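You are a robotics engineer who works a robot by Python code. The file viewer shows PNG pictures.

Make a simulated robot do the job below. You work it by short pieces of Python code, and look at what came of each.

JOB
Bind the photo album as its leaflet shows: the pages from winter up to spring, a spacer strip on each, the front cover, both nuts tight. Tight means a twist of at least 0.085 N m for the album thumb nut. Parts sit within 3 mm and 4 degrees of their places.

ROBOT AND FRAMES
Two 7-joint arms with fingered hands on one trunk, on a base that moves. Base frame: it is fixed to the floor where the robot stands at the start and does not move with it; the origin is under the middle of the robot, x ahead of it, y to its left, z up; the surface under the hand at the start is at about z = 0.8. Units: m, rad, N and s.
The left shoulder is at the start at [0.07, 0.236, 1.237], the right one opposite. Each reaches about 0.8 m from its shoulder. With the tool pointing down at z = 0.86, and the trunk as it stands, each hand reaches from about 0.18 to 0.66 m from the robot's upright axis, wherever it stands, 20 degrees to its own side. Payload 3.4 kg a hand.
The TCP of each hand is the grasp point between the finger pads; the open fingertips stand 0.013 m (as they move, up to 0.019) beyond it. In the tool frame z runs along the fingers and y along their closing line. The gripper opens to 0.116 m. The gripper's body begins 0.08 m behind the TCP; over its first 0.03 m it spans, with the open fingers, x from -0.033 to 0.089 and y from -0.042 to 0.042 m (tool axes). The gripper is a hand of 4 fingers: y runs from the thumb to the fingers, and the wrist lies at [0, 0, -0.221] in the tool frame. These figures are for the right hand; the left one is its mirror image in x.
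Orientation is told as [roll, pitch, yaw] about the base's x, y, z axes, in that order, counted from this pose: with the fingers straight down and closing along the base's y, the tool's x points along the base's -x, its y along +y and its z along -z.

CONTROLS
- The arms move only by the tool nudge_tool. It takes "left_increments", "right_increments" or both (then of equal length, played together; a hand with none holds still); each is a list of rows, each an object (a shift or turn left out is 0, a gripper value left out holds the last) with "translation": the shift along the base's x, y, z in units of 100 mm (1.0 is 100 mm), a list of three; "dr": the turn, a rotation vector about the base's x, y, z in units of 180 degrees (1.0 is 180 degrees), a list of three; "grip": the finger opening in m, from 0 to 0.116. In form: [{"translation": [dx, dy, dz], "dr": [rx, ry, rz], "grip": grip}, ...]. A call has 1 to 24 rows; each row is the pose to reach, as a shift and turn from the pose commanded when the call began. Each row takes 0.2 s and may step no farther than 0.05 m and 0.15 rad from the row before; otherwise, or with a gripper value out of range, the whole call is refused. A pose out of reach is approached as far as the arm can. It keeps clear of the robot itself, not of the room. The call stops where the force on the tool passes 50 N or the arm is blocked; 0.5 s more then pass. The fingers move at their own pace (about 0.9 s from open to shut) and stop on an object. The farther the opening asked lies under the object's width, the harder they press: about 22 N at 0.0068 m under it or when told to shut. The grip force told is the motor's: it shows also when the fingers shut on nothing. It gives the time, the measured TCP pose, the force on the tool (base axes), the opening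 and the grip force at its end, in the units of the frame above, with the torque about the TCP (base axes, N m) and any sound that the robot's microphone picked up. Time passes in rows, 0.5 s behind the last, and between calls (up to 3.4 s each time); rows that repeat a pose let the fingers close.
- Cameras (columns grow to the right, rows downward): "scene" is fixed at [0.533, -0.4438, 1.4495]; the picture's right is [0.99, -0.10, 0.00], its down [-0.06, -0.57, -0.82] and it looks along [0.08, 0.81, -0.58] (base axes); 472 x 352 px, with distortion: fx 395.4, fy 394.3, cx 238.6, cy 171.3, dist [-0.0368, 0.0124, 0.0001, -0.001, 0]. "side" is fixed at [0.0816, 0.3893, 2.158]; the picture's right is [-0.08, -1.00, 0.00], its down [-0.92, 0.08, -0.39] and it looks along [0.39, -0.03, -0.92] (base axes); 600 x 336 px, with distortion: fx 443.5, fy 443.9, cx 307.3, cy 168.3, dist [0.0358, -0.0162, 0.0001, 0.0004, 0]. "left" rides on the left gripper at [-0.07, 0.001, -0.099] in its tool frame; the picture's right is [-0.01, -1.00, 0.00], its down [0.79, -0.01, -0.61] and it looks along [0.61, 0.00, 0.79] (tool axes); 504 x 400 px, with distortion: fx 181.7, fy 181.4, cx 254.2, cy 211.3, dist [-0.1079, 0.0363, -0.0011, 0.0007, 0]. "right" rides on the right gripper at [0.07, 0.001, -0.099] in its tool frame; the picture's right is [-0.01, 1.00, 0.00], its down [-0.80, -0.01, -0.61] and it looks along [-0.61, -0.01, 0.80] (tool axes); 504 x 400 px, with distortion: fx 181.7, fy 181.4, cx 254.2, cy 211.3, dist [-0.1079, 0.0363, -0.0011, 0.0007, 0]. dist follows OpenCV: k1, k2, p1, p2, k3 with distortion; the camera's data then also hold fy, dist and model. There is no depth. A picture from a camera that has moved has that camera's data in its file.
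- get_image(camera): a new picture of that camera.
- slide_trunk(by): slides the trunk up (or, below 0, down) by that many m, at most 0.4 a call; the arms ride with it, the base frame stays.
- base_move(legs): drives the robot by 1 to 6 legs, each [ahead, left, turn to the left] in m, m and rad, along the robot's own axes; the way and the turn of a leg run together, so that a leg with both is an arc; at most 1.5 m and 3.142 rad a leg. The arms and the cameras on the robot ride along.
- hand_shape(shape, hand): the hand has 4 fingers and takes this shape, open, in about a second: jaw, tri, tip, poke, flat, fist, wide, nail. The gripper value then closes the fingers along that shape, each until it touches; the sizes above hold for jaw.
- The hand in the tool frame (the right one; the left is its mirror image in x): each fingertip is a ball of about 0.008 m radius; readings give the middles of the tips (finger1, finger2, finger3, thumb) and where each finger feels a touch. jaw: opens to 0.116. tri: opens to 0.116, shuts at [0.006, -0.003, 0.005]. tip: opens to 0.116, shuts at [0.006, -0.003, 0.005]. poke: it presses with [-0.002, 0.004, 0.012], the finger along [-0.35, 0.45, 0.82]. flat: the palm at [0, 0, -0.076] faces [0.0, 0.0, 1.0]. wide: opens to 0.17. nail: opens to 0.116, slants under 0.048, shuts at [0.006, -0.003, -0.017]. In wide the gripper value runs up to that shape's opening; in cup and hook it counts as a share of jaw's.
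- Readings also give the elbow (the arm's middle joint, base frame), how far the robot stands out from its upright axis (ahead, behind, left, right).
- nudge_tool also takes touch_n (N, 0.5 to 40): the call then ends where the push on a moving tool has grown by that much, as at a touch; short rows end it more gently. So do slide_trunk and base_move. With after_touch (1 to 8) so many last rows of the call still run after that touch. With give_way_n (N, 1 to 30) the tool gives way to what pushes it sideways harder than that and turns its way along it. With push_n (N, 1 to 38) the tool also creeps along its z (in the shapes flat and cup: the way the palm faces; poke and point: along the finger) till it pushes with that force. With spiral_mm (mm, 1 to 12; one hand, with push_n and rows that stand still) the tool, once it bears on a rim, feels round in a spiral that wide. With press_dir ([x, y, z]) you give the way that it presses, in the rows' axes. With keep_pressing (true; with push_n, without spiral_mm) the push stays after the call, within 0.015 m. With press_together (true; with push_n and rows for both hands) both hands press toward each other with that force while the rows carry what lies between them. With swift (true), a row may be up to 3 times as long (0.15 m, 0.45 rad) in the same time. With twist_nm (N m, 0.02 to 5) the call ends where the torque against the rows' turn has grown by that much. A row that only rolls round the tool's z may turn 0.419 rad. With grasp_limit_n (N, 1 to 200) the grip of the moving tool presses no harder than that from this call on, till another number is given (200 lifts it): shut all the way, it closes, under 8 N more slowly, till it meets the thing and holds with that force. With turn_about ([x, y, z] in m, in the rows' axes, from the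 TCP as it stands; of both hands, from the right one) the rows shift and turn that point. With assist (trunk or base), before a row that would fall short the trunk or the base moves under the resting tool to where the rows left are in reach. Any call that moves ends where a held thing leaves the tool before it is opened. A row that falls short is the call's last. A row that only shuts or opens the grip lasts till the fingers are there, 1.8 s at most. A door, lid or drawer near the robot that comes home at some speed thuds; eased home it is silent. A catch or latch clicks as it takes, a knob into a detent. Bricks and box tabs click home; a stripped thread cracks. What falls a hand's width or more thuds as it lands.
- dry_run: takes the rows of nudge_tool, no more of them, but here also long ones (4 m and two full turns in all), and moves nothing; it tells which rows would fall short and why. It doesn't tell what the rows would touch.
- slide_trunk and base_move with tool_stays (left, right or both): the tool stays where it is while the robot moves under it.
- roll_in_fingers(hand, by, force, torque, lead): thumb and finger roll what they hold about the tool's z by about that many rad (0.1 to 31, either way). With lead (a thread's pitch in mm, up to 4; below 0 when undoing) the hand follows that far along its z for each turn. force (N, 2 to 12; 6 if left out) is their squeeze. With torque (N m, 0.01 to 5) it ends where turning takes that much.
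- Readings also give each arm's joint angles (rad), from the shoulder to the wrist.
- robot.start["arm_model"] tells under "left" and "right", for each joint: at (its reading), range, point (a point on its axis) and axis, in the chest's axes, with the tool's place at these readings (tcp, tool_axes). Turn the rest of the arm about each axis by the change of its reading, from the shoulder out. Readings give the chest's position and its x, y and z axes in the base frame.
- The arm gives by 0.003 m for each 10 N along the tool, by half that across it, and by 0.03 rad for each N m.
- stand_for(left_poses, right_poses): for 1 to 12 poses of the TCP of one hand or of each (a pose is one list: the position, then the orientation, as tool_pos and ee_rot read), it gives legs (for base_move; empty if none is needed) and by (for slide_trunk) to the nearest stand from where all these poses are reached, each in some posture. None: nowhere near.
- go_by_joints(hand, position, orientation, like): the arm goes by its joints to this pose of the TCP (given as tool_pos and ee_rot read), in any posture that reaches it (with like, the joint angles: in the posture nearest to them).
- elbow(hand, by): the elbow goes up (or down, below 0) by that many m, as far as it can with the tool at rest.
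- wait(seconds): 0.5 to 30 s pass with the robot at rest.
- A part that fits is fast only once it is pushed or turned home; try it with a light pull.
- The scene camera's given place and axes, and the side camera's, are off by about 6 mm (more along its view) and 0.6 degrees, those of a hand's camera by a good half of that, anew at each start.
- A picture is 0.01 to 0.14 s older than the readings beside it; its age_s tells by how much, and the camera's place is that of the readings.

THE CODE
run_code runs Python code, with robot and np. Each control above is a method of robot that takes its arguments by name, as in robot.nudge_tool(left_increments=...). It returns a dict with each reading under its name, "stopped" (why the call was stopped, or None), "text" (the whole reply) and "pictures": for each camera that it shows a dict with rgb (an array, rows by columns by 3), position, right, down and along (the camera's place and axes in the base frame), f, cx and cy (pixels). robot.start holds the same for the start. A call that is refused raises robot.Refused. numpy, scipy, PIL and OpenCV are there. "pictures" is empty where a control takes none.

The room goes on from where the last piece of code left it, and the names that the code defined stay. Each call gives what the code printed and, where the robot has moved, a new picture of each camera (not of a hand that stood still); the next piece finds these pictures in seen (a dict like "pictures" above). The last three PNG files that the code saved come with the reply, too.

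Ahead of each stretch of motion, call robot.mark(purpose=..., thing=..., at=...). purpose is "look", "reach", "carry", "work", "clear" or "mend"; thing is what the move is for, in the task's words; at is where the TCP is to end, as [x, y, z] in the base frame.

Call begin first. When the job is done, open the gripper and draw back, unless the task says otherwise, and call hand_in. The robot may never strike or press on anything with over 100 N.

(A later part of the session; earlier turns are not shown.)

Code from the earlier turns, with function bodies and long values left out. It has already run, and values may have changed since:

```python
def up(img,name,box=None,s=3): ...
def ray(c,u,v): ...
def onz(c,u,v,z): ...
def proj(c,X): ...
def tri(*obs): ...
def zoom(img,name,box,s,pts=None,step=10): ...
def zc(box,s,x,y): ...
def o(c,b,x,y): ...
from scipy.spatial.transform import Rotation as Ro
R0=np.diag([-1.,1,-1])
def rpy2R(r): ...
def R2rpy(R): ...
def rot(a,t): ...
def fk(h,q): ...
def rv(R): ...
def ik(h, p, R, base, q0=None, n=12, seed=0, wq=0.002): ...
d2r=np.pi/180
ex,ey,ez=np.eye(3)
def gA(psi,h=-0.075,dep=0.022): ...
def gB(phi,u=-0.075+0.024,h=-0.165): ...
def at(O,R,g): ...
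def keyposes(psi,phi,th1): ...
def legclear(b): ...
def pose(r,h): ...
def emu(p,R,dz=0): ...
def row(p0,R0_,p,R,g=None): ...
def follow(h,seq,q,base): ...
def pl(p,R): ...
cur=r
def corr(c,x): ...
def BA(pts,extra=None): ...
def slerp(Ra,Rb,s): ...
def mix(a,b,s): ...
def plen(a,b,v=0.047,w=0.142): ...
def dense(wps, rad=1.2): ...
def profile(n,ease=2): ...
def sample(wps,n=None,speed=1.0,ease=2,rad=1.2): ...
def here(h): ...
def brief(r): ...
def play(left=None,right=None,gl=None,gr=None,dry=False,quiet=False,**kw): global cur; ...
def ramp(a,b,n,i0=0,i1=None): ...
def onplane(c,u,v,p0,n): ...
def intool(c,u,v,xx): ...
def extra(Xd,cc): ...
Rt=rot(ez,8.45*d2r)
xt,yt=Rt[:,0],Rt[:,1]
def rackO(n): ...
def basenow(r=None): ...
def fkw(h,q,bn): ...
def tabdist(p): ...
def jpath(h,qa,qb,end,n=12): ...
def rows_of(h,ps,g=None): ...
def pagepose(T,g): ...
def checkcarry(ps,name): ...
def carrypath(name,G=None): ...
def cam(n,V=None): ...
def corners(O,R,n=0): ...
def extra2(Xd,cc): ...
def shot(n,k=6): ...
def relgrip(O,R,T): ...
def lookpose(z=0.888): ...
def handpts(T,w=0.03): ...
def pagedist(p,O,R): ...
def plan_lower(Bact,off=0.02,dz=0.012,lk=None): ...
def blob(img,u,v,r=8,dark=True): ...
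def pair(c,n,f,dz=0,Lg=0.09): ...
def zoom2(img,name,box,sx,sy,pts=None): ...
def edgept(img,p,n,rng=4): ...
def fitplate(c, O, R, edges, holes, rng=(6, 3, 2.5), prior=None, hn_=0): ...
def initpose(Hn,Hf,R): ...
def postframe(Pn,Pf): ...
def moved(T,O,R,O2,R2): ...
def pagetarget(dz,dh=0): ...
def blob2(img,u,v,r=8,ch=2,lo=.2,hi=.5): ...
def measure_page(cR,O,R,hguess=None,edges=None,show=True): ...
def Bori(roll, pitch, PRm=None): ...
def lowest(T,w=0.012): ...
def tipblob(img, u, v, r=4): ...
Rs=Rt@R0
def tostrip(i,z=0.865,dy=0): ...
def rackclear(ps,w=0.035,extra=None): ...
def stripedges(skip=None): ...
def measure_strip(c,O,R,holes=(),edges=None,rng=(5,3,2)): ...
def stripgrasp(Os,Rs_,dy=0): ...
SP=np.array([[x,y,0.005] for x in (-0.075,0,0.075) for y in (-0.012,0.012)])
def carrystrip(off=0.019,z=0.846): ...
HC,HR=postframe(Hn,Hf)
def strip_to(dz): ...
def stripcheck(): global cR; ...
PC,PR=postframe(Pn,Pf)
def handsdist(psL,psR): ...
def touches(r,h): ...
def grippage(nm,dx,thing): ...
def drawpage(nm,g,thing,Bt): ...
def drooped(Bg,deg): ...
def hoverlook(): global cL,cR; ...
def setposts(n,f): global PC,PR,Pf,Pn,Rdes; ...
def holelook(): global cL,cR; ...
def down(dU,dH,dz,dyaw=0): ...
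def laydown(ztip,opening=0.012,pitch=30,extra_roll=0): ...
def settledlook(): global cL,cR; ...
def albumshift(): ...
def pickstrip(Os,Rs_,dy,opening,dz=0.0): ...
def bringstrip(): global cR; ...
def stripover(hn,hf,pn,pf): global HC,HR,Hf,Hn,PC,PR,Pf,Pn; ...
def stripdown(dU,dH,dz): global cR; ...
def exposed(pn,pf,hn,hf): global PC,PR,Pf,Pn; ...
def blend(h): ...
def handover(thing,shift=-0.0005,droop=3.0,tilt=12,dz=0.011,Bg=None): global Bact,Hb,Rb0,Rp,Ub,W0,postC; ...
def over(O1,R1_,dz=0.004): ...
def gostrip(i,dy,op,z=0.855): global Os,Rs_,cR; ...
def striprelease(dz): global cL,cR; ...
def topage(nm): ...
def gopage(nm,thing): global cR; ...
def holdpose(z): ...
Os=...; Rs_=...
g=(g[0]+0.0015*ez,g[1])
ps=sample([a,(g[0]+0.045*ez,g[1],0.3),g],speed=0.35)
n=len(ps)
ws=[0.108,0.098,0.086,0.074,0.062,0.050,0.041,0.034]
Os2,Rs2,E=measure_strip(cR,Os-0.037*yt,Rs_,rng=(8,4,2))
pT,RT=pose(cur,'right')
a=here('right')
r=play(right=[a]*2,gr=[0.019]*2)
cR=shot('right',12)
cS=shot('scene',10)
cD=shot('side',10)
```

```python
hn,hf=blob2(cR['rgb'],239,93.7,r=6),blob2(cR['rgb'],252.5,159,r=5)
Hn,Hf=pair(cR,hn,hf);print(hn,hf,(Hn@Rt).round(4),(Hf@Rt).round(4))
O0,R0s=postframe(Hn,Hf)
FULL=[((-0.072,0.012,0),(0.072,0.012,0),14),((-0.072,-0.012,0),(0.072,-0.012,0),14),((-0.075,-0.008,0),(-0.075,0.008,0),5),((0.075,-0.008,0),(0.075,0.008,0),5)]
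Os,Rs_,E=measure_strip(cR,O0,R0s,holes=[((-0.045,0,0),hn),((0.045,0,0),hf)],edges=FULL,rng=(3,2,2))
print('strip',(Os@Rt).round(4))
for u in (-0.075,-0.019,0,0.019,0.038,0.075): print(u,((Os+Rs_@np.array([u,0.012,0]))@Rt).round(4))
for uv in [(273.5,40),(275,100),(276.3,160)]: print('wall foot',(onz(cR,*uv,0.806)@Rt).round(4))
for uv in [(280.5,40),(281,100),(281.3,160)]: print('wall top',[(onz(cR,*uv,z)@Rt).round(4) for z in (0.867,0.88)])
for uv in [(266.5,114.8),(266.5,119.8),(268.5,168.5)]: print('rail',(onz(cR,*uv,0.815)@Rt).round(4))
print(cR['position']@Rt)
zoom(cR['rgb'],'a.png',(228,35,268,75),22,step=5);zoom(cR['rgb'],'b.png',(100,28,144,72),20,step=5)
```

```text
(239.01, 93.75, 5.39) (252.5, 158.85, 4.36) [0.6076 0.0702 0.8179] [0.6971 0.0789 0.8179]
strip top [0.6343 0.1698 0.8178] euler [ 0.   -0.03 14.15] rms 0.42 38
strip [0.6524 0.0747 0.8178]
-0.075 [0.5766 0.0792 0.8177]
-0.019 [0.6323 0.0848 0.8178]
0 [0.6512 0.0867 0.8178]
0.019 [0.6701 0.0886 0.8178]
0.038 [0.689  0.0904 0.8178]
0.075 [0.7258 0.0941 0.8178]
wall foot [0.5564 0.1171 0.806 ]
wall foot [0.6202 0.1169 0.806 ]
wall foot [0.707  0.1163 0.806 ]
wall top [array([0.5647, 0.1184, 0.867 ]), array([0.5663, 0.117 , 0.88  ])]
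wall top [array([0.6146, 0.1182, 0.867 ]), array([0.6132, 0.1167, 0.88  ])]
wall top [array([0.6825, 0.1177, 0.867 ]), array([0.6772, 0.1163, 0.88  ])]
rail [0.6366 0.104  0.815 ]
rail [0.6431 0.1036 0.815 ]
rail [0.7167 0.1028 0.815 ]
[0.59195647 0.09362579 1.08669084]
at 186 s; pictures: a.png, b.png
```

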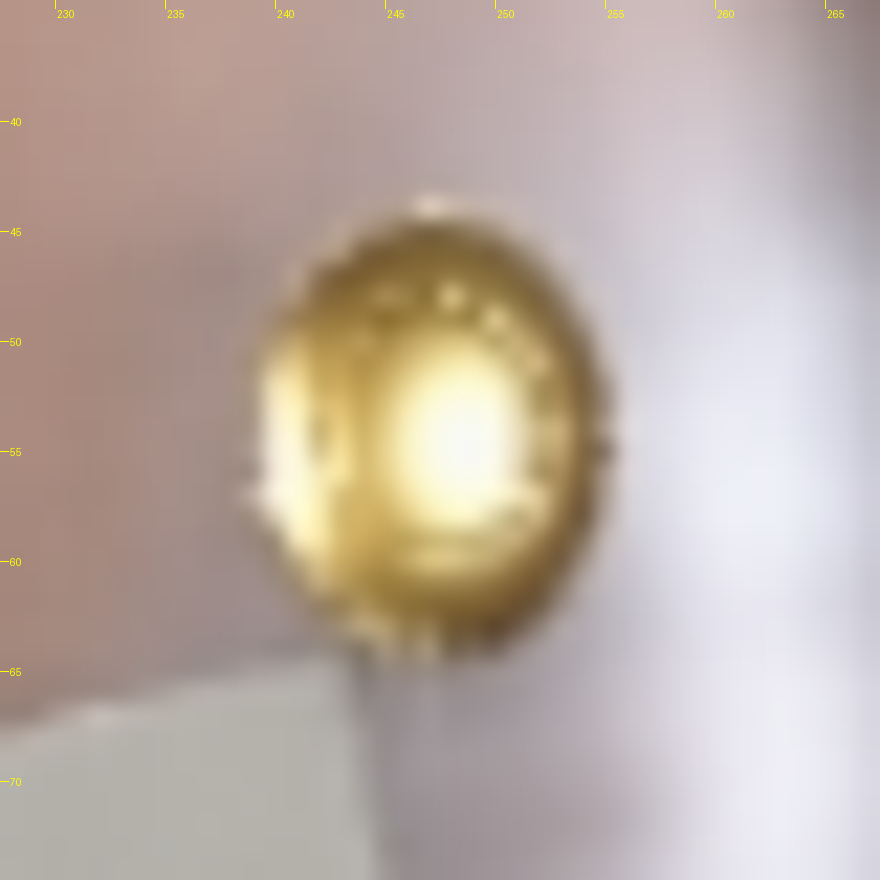

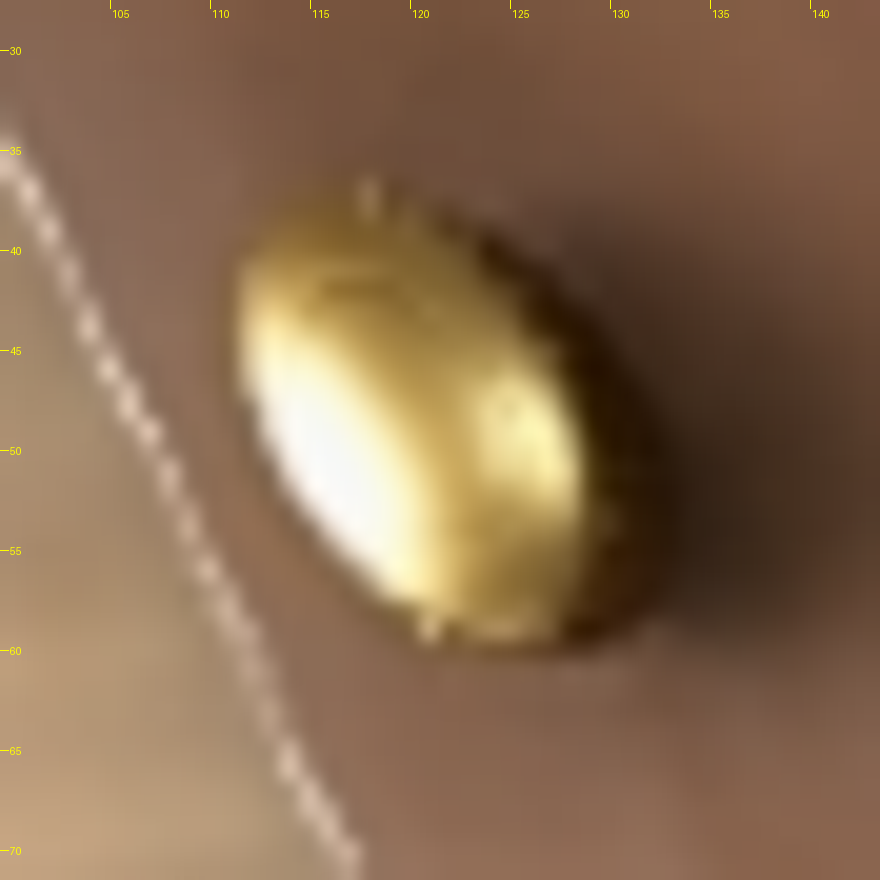

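```python
a=here('right');Rg=rot(ez,1.0*d2r)@Rs
gp=0.640*xt+0.0365*yt
g1=(gp+0.8230*ez,Rg);g2=(gp+0.8212*ez,Rg)
ps=sample([a,(gp+0.935*ez,Rg,0.6),(gp+0.87*ez,Rg,0.3),g1],speed=0.5,ease=3);n=len(ps)
ws=[0.106,0.094,0.082,0.070,0.058,0.048,0.040,0.033]
seq=ps+[g1]*6+[g2]*2
gr=list(np.minimum(0.116,np.linspace(0.04,0.116+0.019*(n-5),n)))+ws
print(n,[(q[0]@Rt).round(3).tolist() for q in ps],np.round(gr,3))
if len(seq)<=24 and play(right=seq,dry=True):
    robot.mark(purpose="mend",thing="spacer strip",at=g2[0].tolist())
    r=play(right=seq,gr=gr);print(r['right_fingertips'],r.get('right_touch'))
    cR=shot('right',8);up(cR['rgb'],'a.png',s=2)
```

```text
12 [[0.657, 0.082, 0.99], [0.655, 0.076, 0.982], [0.651, 0.066, 0.97], [0.646, 0.053, 0.955], [0.642, 0.042, 0.937], [0.64, 0.037, 0.917], [0.64, 0.037, 0.896], [0.64, 0.037, 0.875], [0.64, 0.037, 0.854], [0.64, 0.037, 0.839], [0.64, 0.037, 0.828], [0.64, 0.037, 0.823]] [0.04  0.059 0.078 0.097 0.116 0.116 0.116 0.116 0.116 0.116 0.116 0.116
 0.106 0.094 0.082 0.07  0.058 0.048 0.04  0.033]
20 rows: every row is in reach
  err right [0.9 0.1 0.1] [-0.0058 -0.002   0.0041]
t 193.3 stopped: None
  left [0.3964, 0.5279, 0.8497] [1.04, -0.158, -1.699] F [0.3, 0.1, 0.6] T [0.0, 0.0, -0.02] w 0.0176 gf 0.1 q [-0.6, 0.201, -0.897, 2.037, 2.248, 0.545, -2.316]
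  right [0.6286, 0.1302, 0.8213] [-0.006, -0.001, 0.169] F [0.3, -0.2, 1.4] T [0.01, 0.01, -0.01] w 0.0341 gf 0.0 q [0.782, 1.511, -1.377, 1.546, 1.525, -0.977, -1.342]
  | right_touch: [[0.0186, 0.0249, 0.0138], -, -, -]
  | right joints allow a turn about the tool's z of: [4.363, -1.571]
[[0.0182, 0.0233, 0.0037], [-0.0188, 0.0247, 0.004], [-0.0185, -0.0246, 0.0044], [0.0184, -0.0248, 0.0049]] [[0.0186, 0.0249, 0.0138], None, None, None]
at 193 s; pictures: scene, right, side, a.png
```

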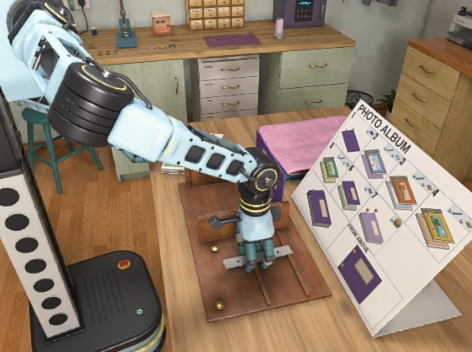

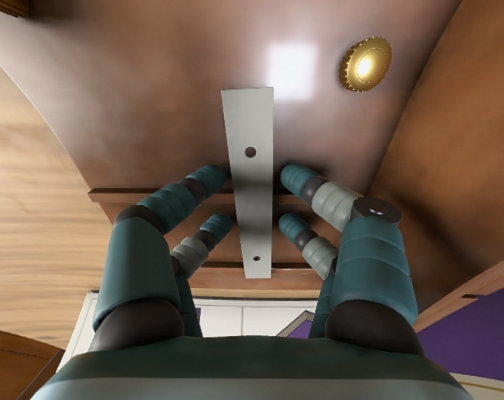

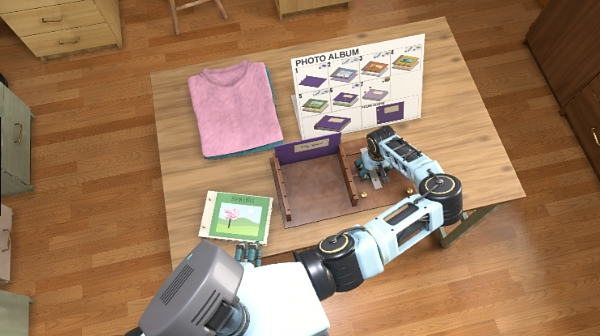

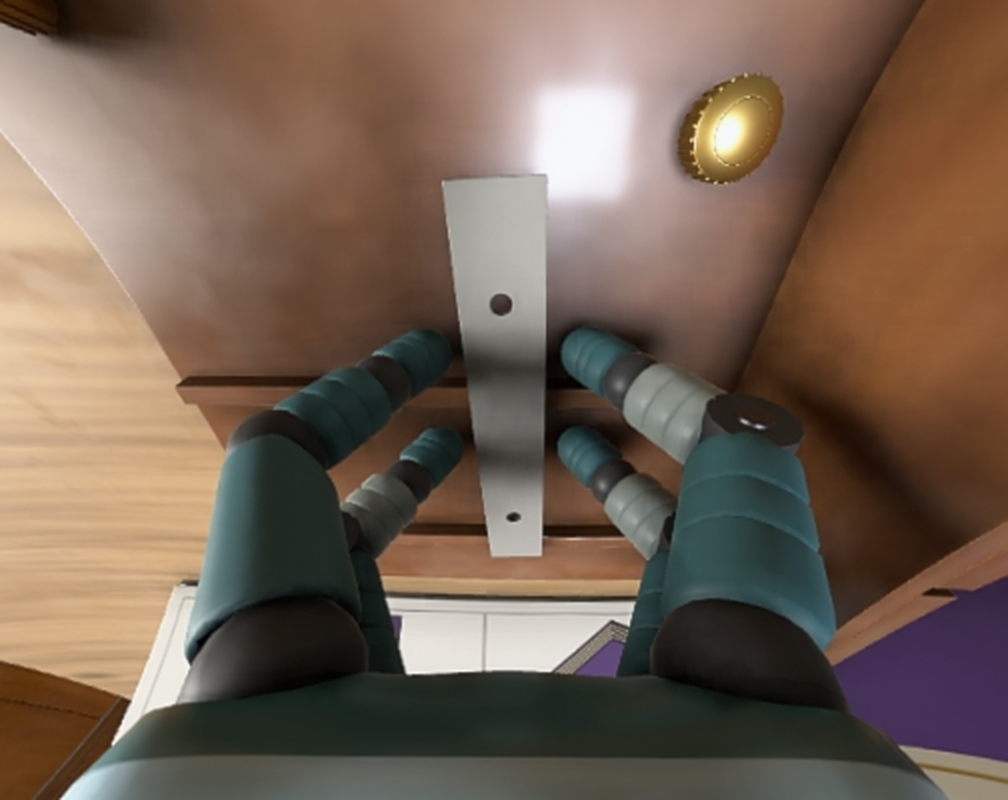

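```python
hn,hf=blob2(cR['rgb'],250.3,152,r=8),blob2(cR['rgb'],256.5,258.3,r=6)
Hn,Hf=pair(cR,hn,hf);O0,R0s=postframe(Hn,Hf)
Os,Rs_,E=measure_strip(cR,O0,R0s,holes=[((-0.045,0,0),hn),((0.045,0,0),hf)],edges=FULL,rng=(3,2,2))
pT,RT=pose(cur,'right');print('in tool',((Os-pT)@RT).round(4),((O0-pT)@RT).round(4),hn,hf)
cNut=cR
zoom(cR['rgb'],'a.png',(330,28,400,100),14,step=5);zoom(cR['rgb'],'b.png',(195,140,320,280),7,pts=E)
```

```text
strip top [0.6404 0.1323 0.8189] euler [ 1.000e-02 -7.000e-02  1.153e+01] rms 0.84 38
in tool [-0.012   0.0001  0.0024] [-0.0118 -0.0001  0.0022] (250.03, 151.91, 11.35) (256.2, 258.12, 6.01)
at 193 s; pictures: a.png, b.png
```

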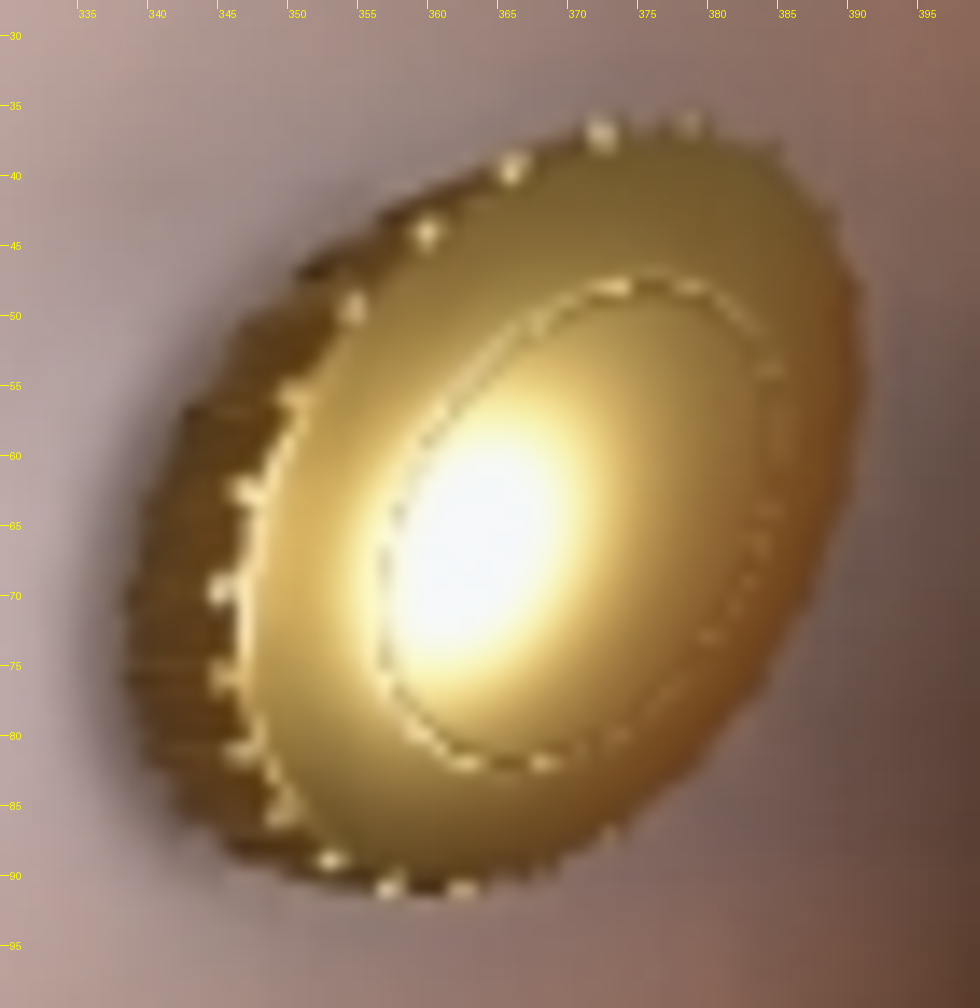

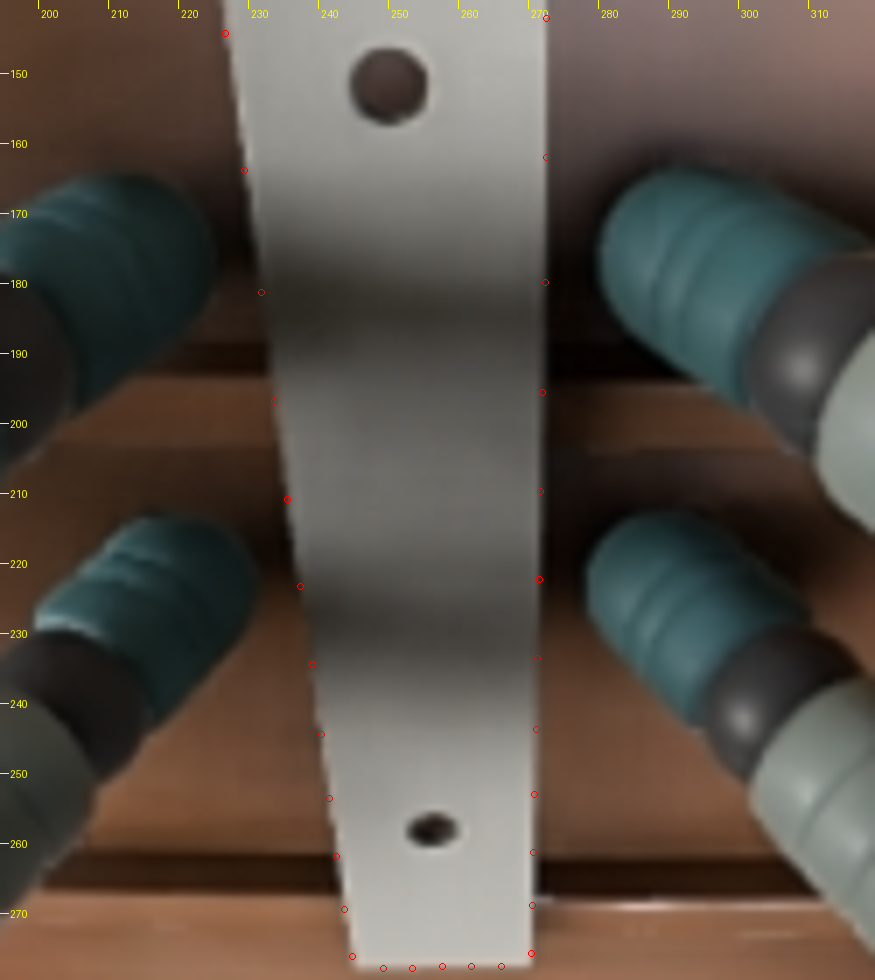

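```python
a=here('right');g=(a[0]+0.0007*ez,a[1]);b=(g[0]+0.03*ez,g[1])
r=play(right=[g]*3+[mix(g,b,s) for s in (0.1,0.35,0.7,1)],gr=[None]+[0.019]*6);print(r['right_fingertips'])
def inhand():
    global cR,HC,HR
    cR=shot('right',8)
    hn,hf=blob2(cR['rgb'],253,152,r=9),blob2(cR['rgb'],254.5,258,r=6)
    Hn,Hf=pair(cR,hn,hf);O0,R0s=postframe(Hn,Hf)
    O,R,E,res=fitplate(cR,O0,R0s,FULL,[((-0.045,0,0),hn),((0.045,0,0),hf)],rng=(4,2,2))
    pT,RT=pose(cur,'right');print('in tool',((O-pT)@RT).round(4),'tilt',np.degrees(Ro.from_matrix(R).as_euler('xyz')).round(2),hn,hf)
    zoom(cR['rgb'],'a.png',(195,80,320,290),5,pts=E)
inhand()
```

```text
err right [ 0.5  1.8 -0.1] [-0.0077 -0.0023  0.0041]
t 196.0 stopped: None
  left [0.3966, 0.5279, 0.8497] [1.04, -0.158, -1.699] F [0.2, 0.2, 0.3] T [0.02, -0.02, 0.03] w 0.0176 gf 0.0 q [-0.6, 0.201, -0.897, 2.037, 2.248, 0.545, -2.316]
  right [0.6282, 0.1319, 0.8518] [-0.008, -0.001, 0.169] F [0.6, 0.4, 0.6] T [-0.02, -0.02, -0.01] w 0.0229 gf 11.5 q [0.808, 1.574, -1.339, 1.616, 1.536, -1.042, -1.335]
  | right_touch: [[0.0189, 0.0133, 0.0043], [-0.0176, 0.0118, 0.0041], [-0.0194, -0.0119, 0.0034], [0.0175, -0.0111, 0.0029]]
  | right joints allow a turn about the tool's z of: [4.363, -1.571]
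[[0.0191, 0.0185, 0.0037], [-0.0193, 0.0174, 0.004], [-0.0183, -0.0174, 0.0039], [0.019, -0.017, 0.0029]]
in tool [-0.0121 -0.0019  0.0012] tilt [-0.6  -0.62  8.24] (255.58, 152.74, 11.59) (253.59, 258.8, 6.21)
at 196 s; pictures: scene, right, side, a.png
```

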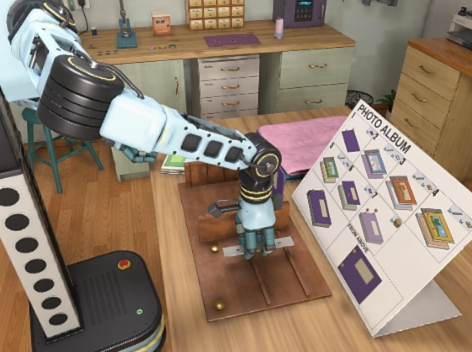

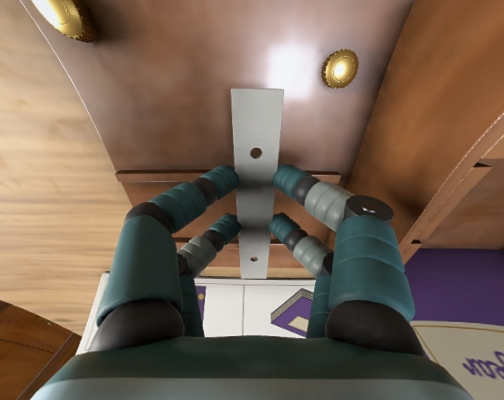

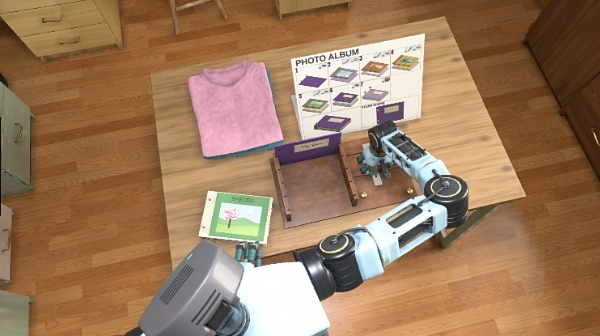

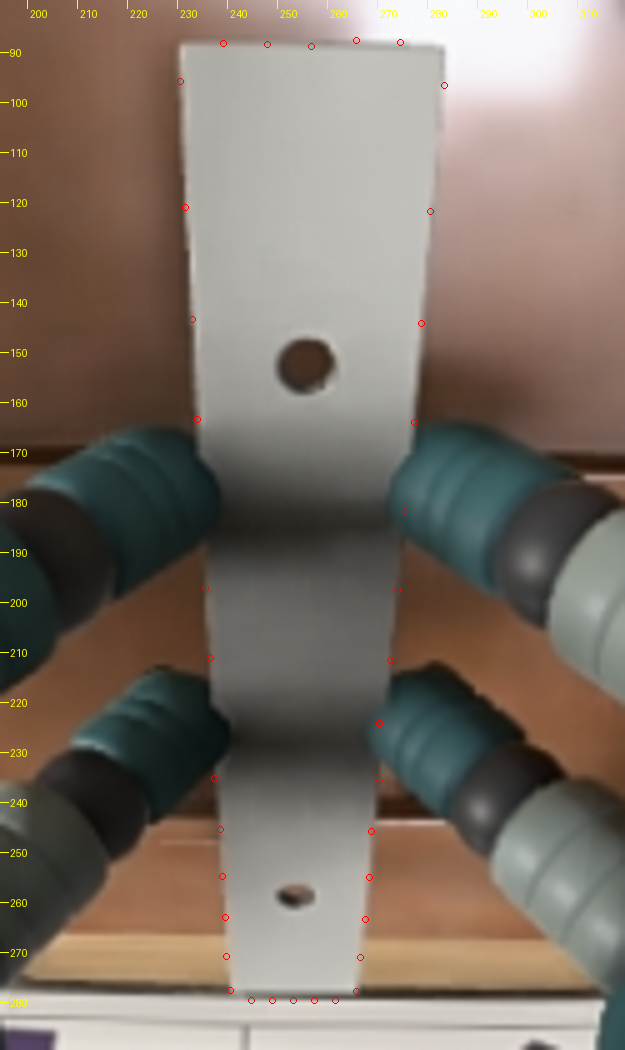

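```python
cNut2=cR
a=here('right');Rq=PR@rot(ez,1.3*d2r)@R0;p=PC-0.019*PR[:,1]-0.012*PR[:,0];p[2]=0.848
wps=[a,(a[0]+0.03*ez,a[1],0.5),(np.array([0.62,0.14,1.005]),slerp(a[1],Rq,0.15),1.3),(np.array([0.545,0.59,1.005]),slerp(a[1],Rq,0.9),1.3),(p+0.03*ez,Rq,0.5),(p,Rq)]
ps=sample(wps,speed=0.85,ease=3);SP2=SP+np.array([-0.012,0,0]);cl=rackclear([a]+ps,0.024,SP2);print(len(ps),cl)
if len(ps)<=24 and play(right=ps,dry=True) and cl>0.015:
    robot.mark(purpose="carry",thing="spacer strip",at=(PC-0.012*PR[:,0]).tolist())
    r=play(right=ps)
    cR=shot('right',10);zoom(cR['rgb'],'a.png',(238,132,298,167),18,step=5);zoom(cR['rgb'],'b.png',(238,238,298,273),18,step=5)
```

```text
22 0.028572763883768657
22 rows: every row is in reach
  err right [1.  1.7 1.3] [-0.0074  0.0035  0.0022]
t 201.5 stopped: None
  left [0.3953, 0.5288, 0.8499] [1.039, -0.16, -1.7] F [-0.2, -0.2, 0.9] T [0.0, -0.04, -0.01] w 0.0176 gf 0.0 q [-0.602, 0.199, -0.901, 2.04, 2.25, 0.548, -2.32]
  right [0.509, 0.6538, 0.8493] [-0.008, 0.002, -0.198] F [0.0, 0.2, 0.0] T [0.01, 0.0, -0.01] w 0.0223 gf 11.0 q [1.025, 0.243, -1.452, 1.508, 1.044, -1.524, 0.223]
  | right_touch: [[0.0188, 0.0118, 0.0036], [-0.0181, 0.0116, 0.0049], [-0.0192, -0.0114, 0.0035], [0.0181, -0.0112, 0.004]]
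  | right joints allow a turn about the tool's z of: [3.316, -3.316]
at 202 s; pictures: scene, right, side, a.png, b.png
```

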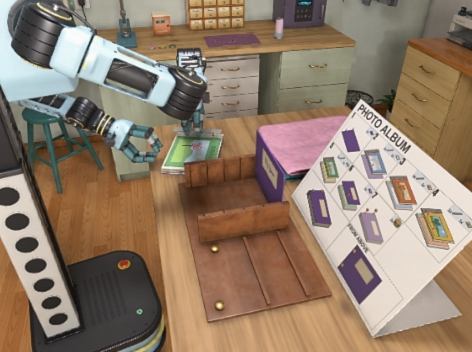

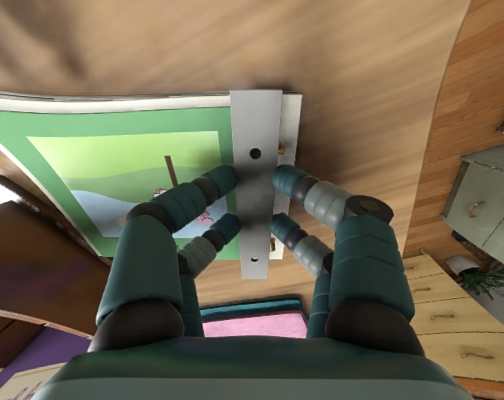

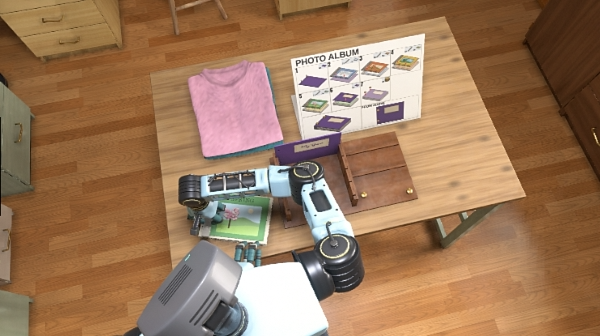

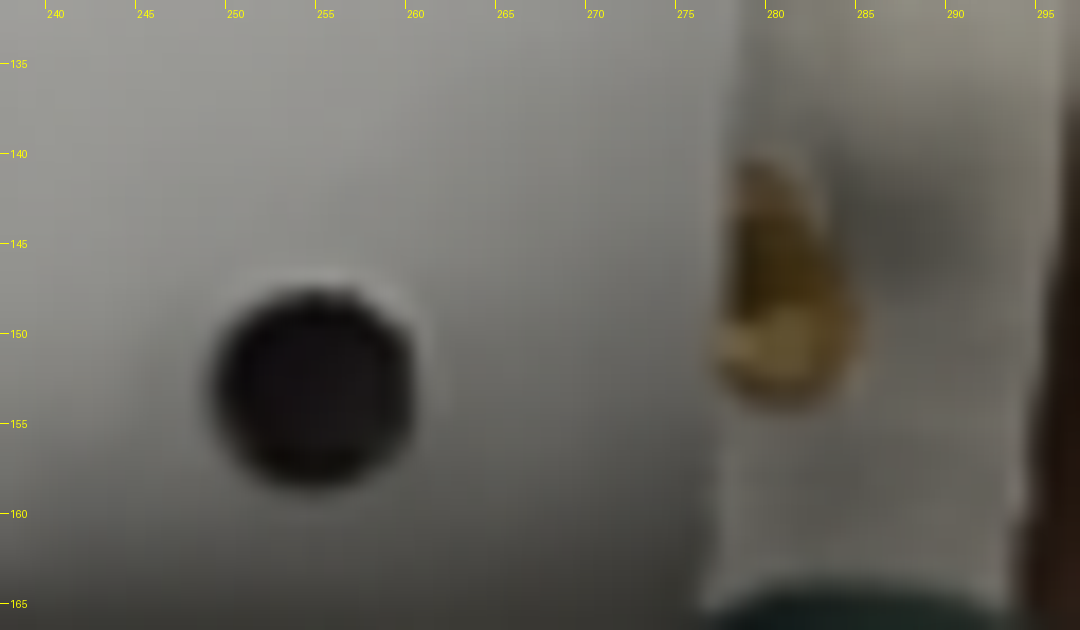

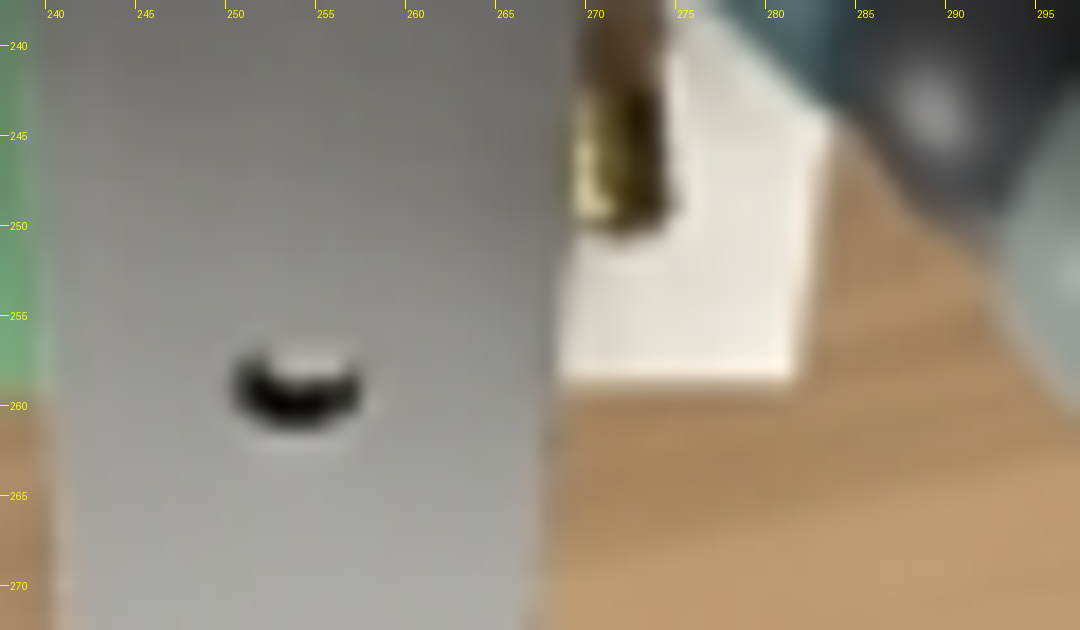

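```python
def stripcheck():
    global cR
    cR=shot('right',10);zoom(cR['rgb'],'a.png',(238,135,273,170),22,step=5);zoom(cR['rgb'],'b.png',(238,242,273,272),22,step=5)
stripover((255.0,153.1),(254.0,259.1),(281.3,150.9),(272.0,249.5));albumshift()
```

```text
[0.4828 0.6765 0.8327] [0.5708 0.6577 0.8327] [ -3.1 -16.   13.4] [ -3.1 -16.2  13.4] strip in tool [-0.0115  0.0005  0.0032]
  err right [-0.7  1.2  0.4] [-0.0075  0.0035 -0.0005]
t 203.0 stopped: None
  left [0.3953, 0.5288, 0.85] [1.039, -0.16, -1.7] F [0.3, 0.8, 0.5] T [-0.04, 0.01, -0.01] w 0.0176 gf 0.1 q [-0.602, 0.197, -0.897, 2.032, 2.243, 0.541, -2.314]
  right [0.5138, 0.6683, 0.84] [-0.008, 0.002, -0.198] F [-0.2, -0.2, 0.2] T [0.02, 0.01, 0.01] w 0.0223 gf 10.9 q [1.031, 0.182, -1.473, 1.4, 1.049, -1.484, 0.192]
  | right_touch: [[0.019, 0.012, 0.004], [-0.0179, 0.0121, 0.0037], [-0.0193, -0.0124, 0.0036], [0.0185, -0.0127, 0.0042]]
  | right joints allow a turn about the tool's z of: [3.316, -3.316]
ideal tip px [[255.3 149.1]]
album centre shift mm [-17.3 -13.3] turn -4.0
at 203 s; pictures: scene, right, side, a.png, b.png
```

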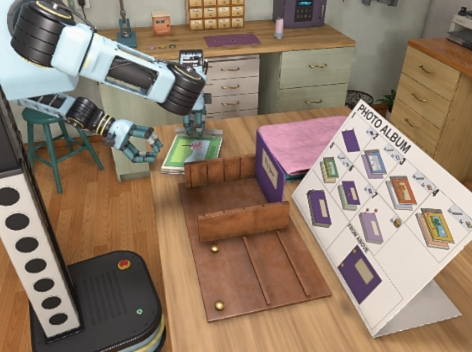

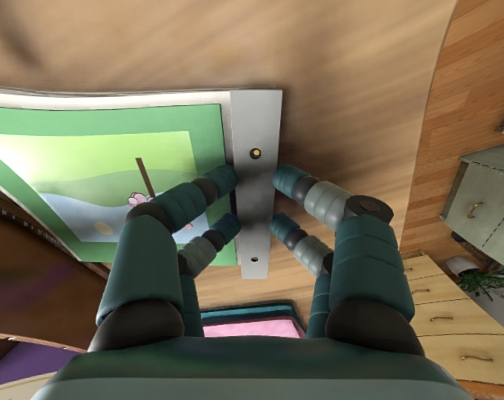

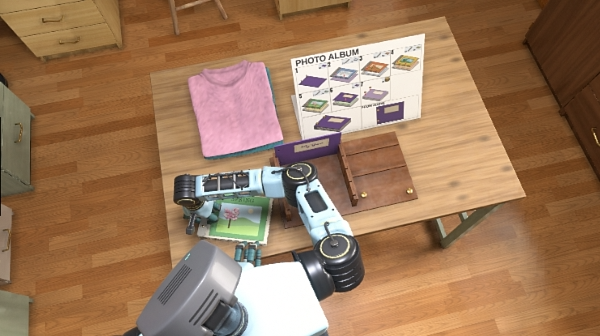

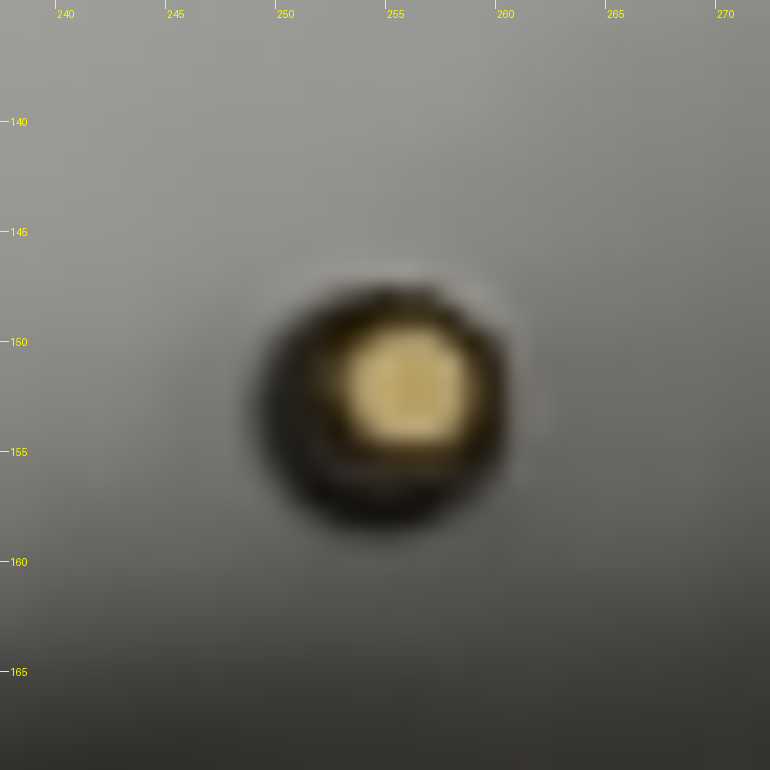

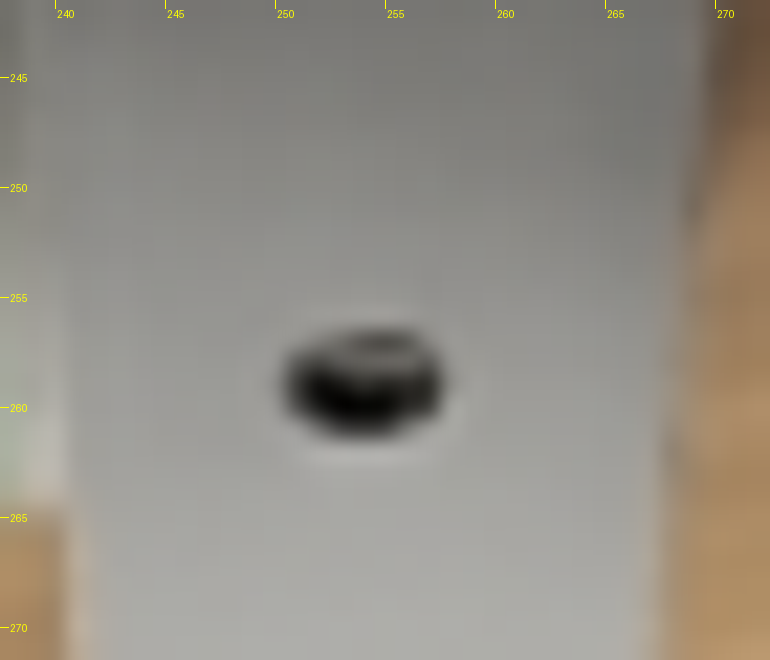

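```python
Hn,Hf=pair(cR,(255.0,153.1),(254.0,259.1));tp=onz(cR,256.1,152.0,Hn[2]-0.005);d=(tp-Hn)@PR;print(d*1000)
a=here('right');b0=(a[0]+d[0]*PR[:,0]+d[1]*PR[:,1]-0.0007*ez,a[1]);b=(b0[0]-0.0063*ez,a[1])
r=play(right=[b0,b0]+[mix(b0,b,s) for s in (0.35,0.7,1)],touch_n=3)
cR=shot('right',10);zoom(cR['rgb'],'a.png',(228,135,288,175),16,step=5);zoom(cR['rgb'],'b.png',(228,242,288,282),16,step=5)
cL=shot('left',6);zoom(cL['rgb'],'c.png',(180,205,265,300),10)
```

```text
[ 1.12650962  0.5909368  -5.        ]
t 204.6 stopped: stopped in row 5 (right hand): the force on the tool changed by as much as was asked; the commanded pose now lies on the row's line, as far along as the tool got
  left [0.3956, 0.5289, 0.8499] [1.039, -0.16, -1.7] F [0.6, -1.4, -0.3] T [-0.01, 0.02, 0.03] w 0.0176 gf 0.1 q [-0.6, 0.197, -0.897, 2.032, 2.244, 0.543, -2.314]
  right [0.5163, 0.6702, 0.836] [-0.008, 0.002, -0.198] F [0.3, -0.2, -0.4] T [0.02, -0.01, -0.02] w 0.0223 gf 10.6 q [1.028, 0.178, -1.475, 1.388, 1.045, -1.478, 0.187]
  | right_touch: [[0.0194, 0.0117, 0.0035], [-0.0182, 0.012, 0.0035], [-0.0192, -0.0113, 0.0041], [0.0175, -0.0126, 0.0032]]
  | right joints allow a turn about the tool's z of: [3.316, -3.142]
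  | stopped in row 5 (right hand): the force on the tool changed by as much as was asked; the commanded pose now lies on the row's line, as far along as the tool got
at 205 s; pictures: scene, right, side, a.png, b.png, c.png
```

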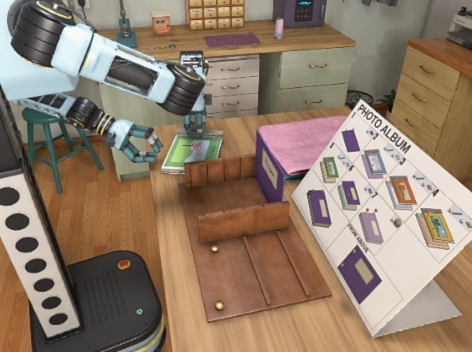

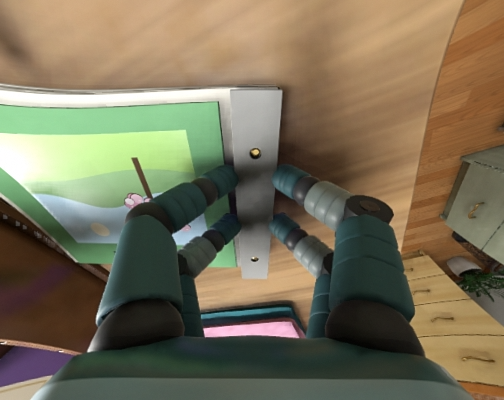

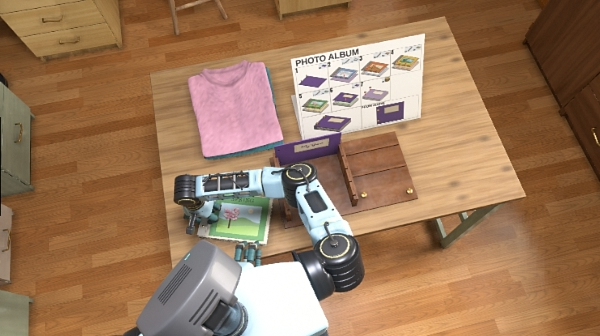

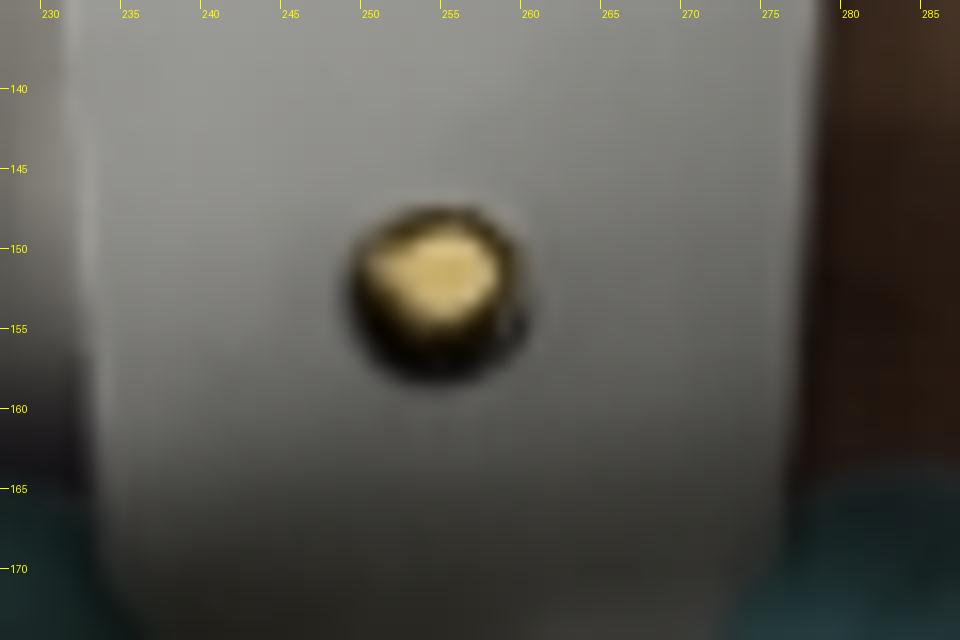

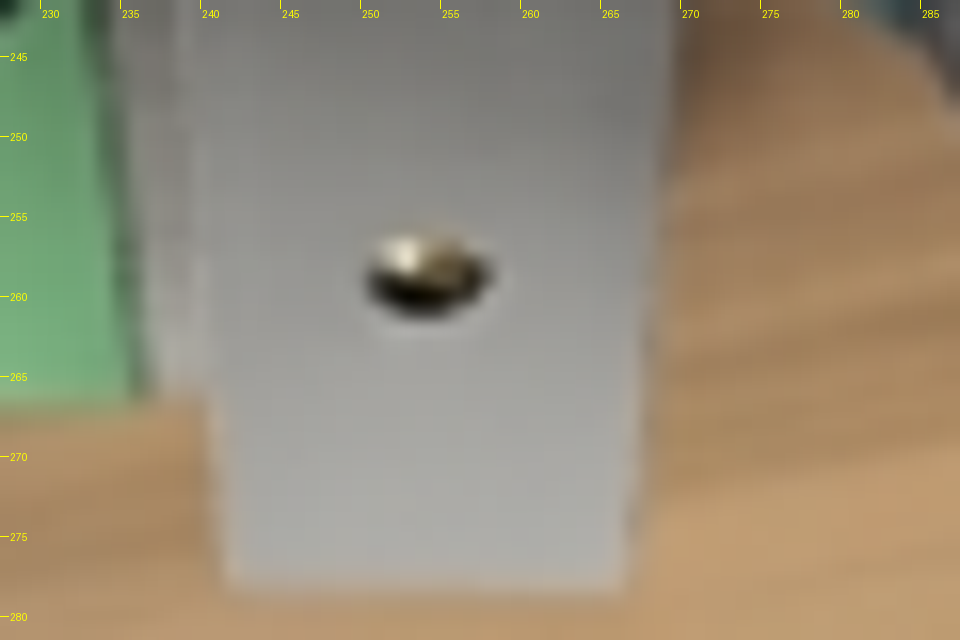

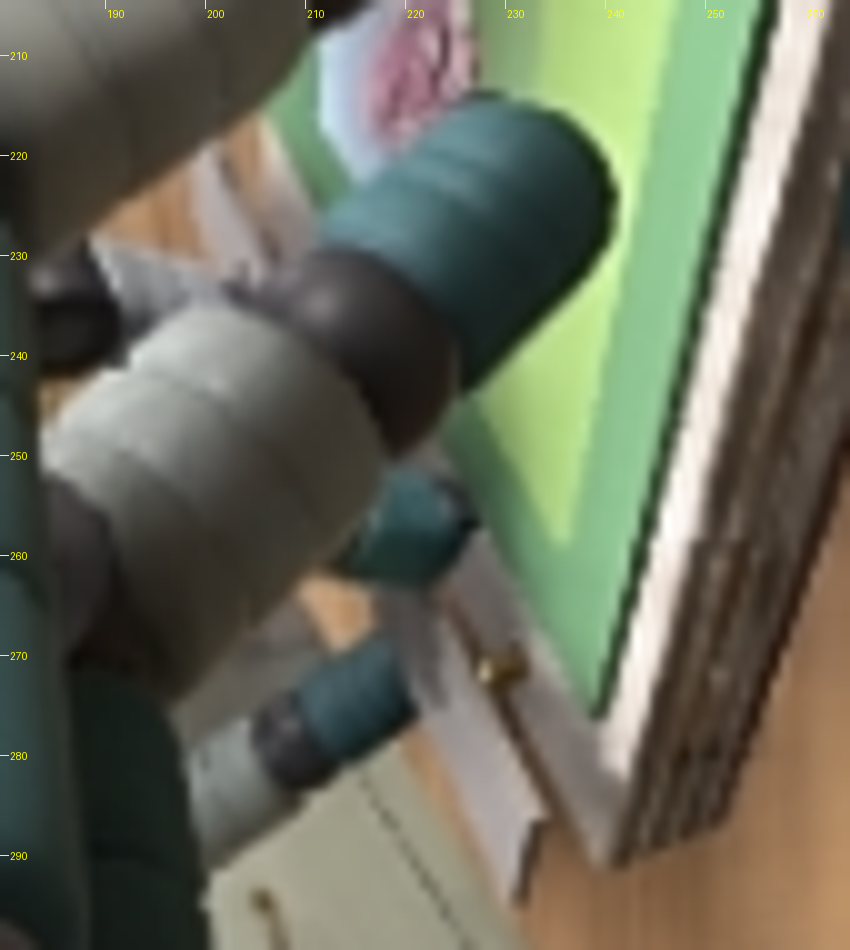

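```python
a=here('right');b=(a[0]+0.001*ez-0.0003*PR[:,0],a[1]);c_=(b[0]+0.028*ez,a[1])
robot.mark(purpose="clear",thing="spacer strip",at=c_[0].tolist())
r=play(right=[b,b,mix(b,c_,.1),mix(b,c_,.5),c_],gr=[0.030]*5)
cR=shot('right',10);cL=shot('left',8)
zoom(cR['rgb'],'a.png',(195,75,305,265),6);zoom(cL['rgb'],'b.png',(185,205,270,300),11)
```

```text
err right [-0.5 -3.3 -0.7] [ 0.0006 -0.0022  0.002 ]
t 206.2 stopped: None
  left [0.3953, 0.5288, 0.8499] [1.039, -0.16, -1.7] F [-1.0, -0.4, -0.5] T [-0.01, 0.02, 0.01] w 0.0176 gf 0.1 q [-0.602, 0.197, -0.897, 2.032, 2.244, 0.541, -2.314]
  right [0.5155, 0.667, 0.8643] [-0.007, 0.0, -0.196] F [0.5, -0.1, 0.0] T [0.01, -0.02, 0.0] w 0.0297 gf 0.0 q [1.059, 0.201, -1.443, 1.457, 1.07, -1.538, 0.209]
  | right joints allow a turn about the tool's z of: [3.316, -3.316]
at 206 s; pictures: scene, right, side, a.png, b.png
```

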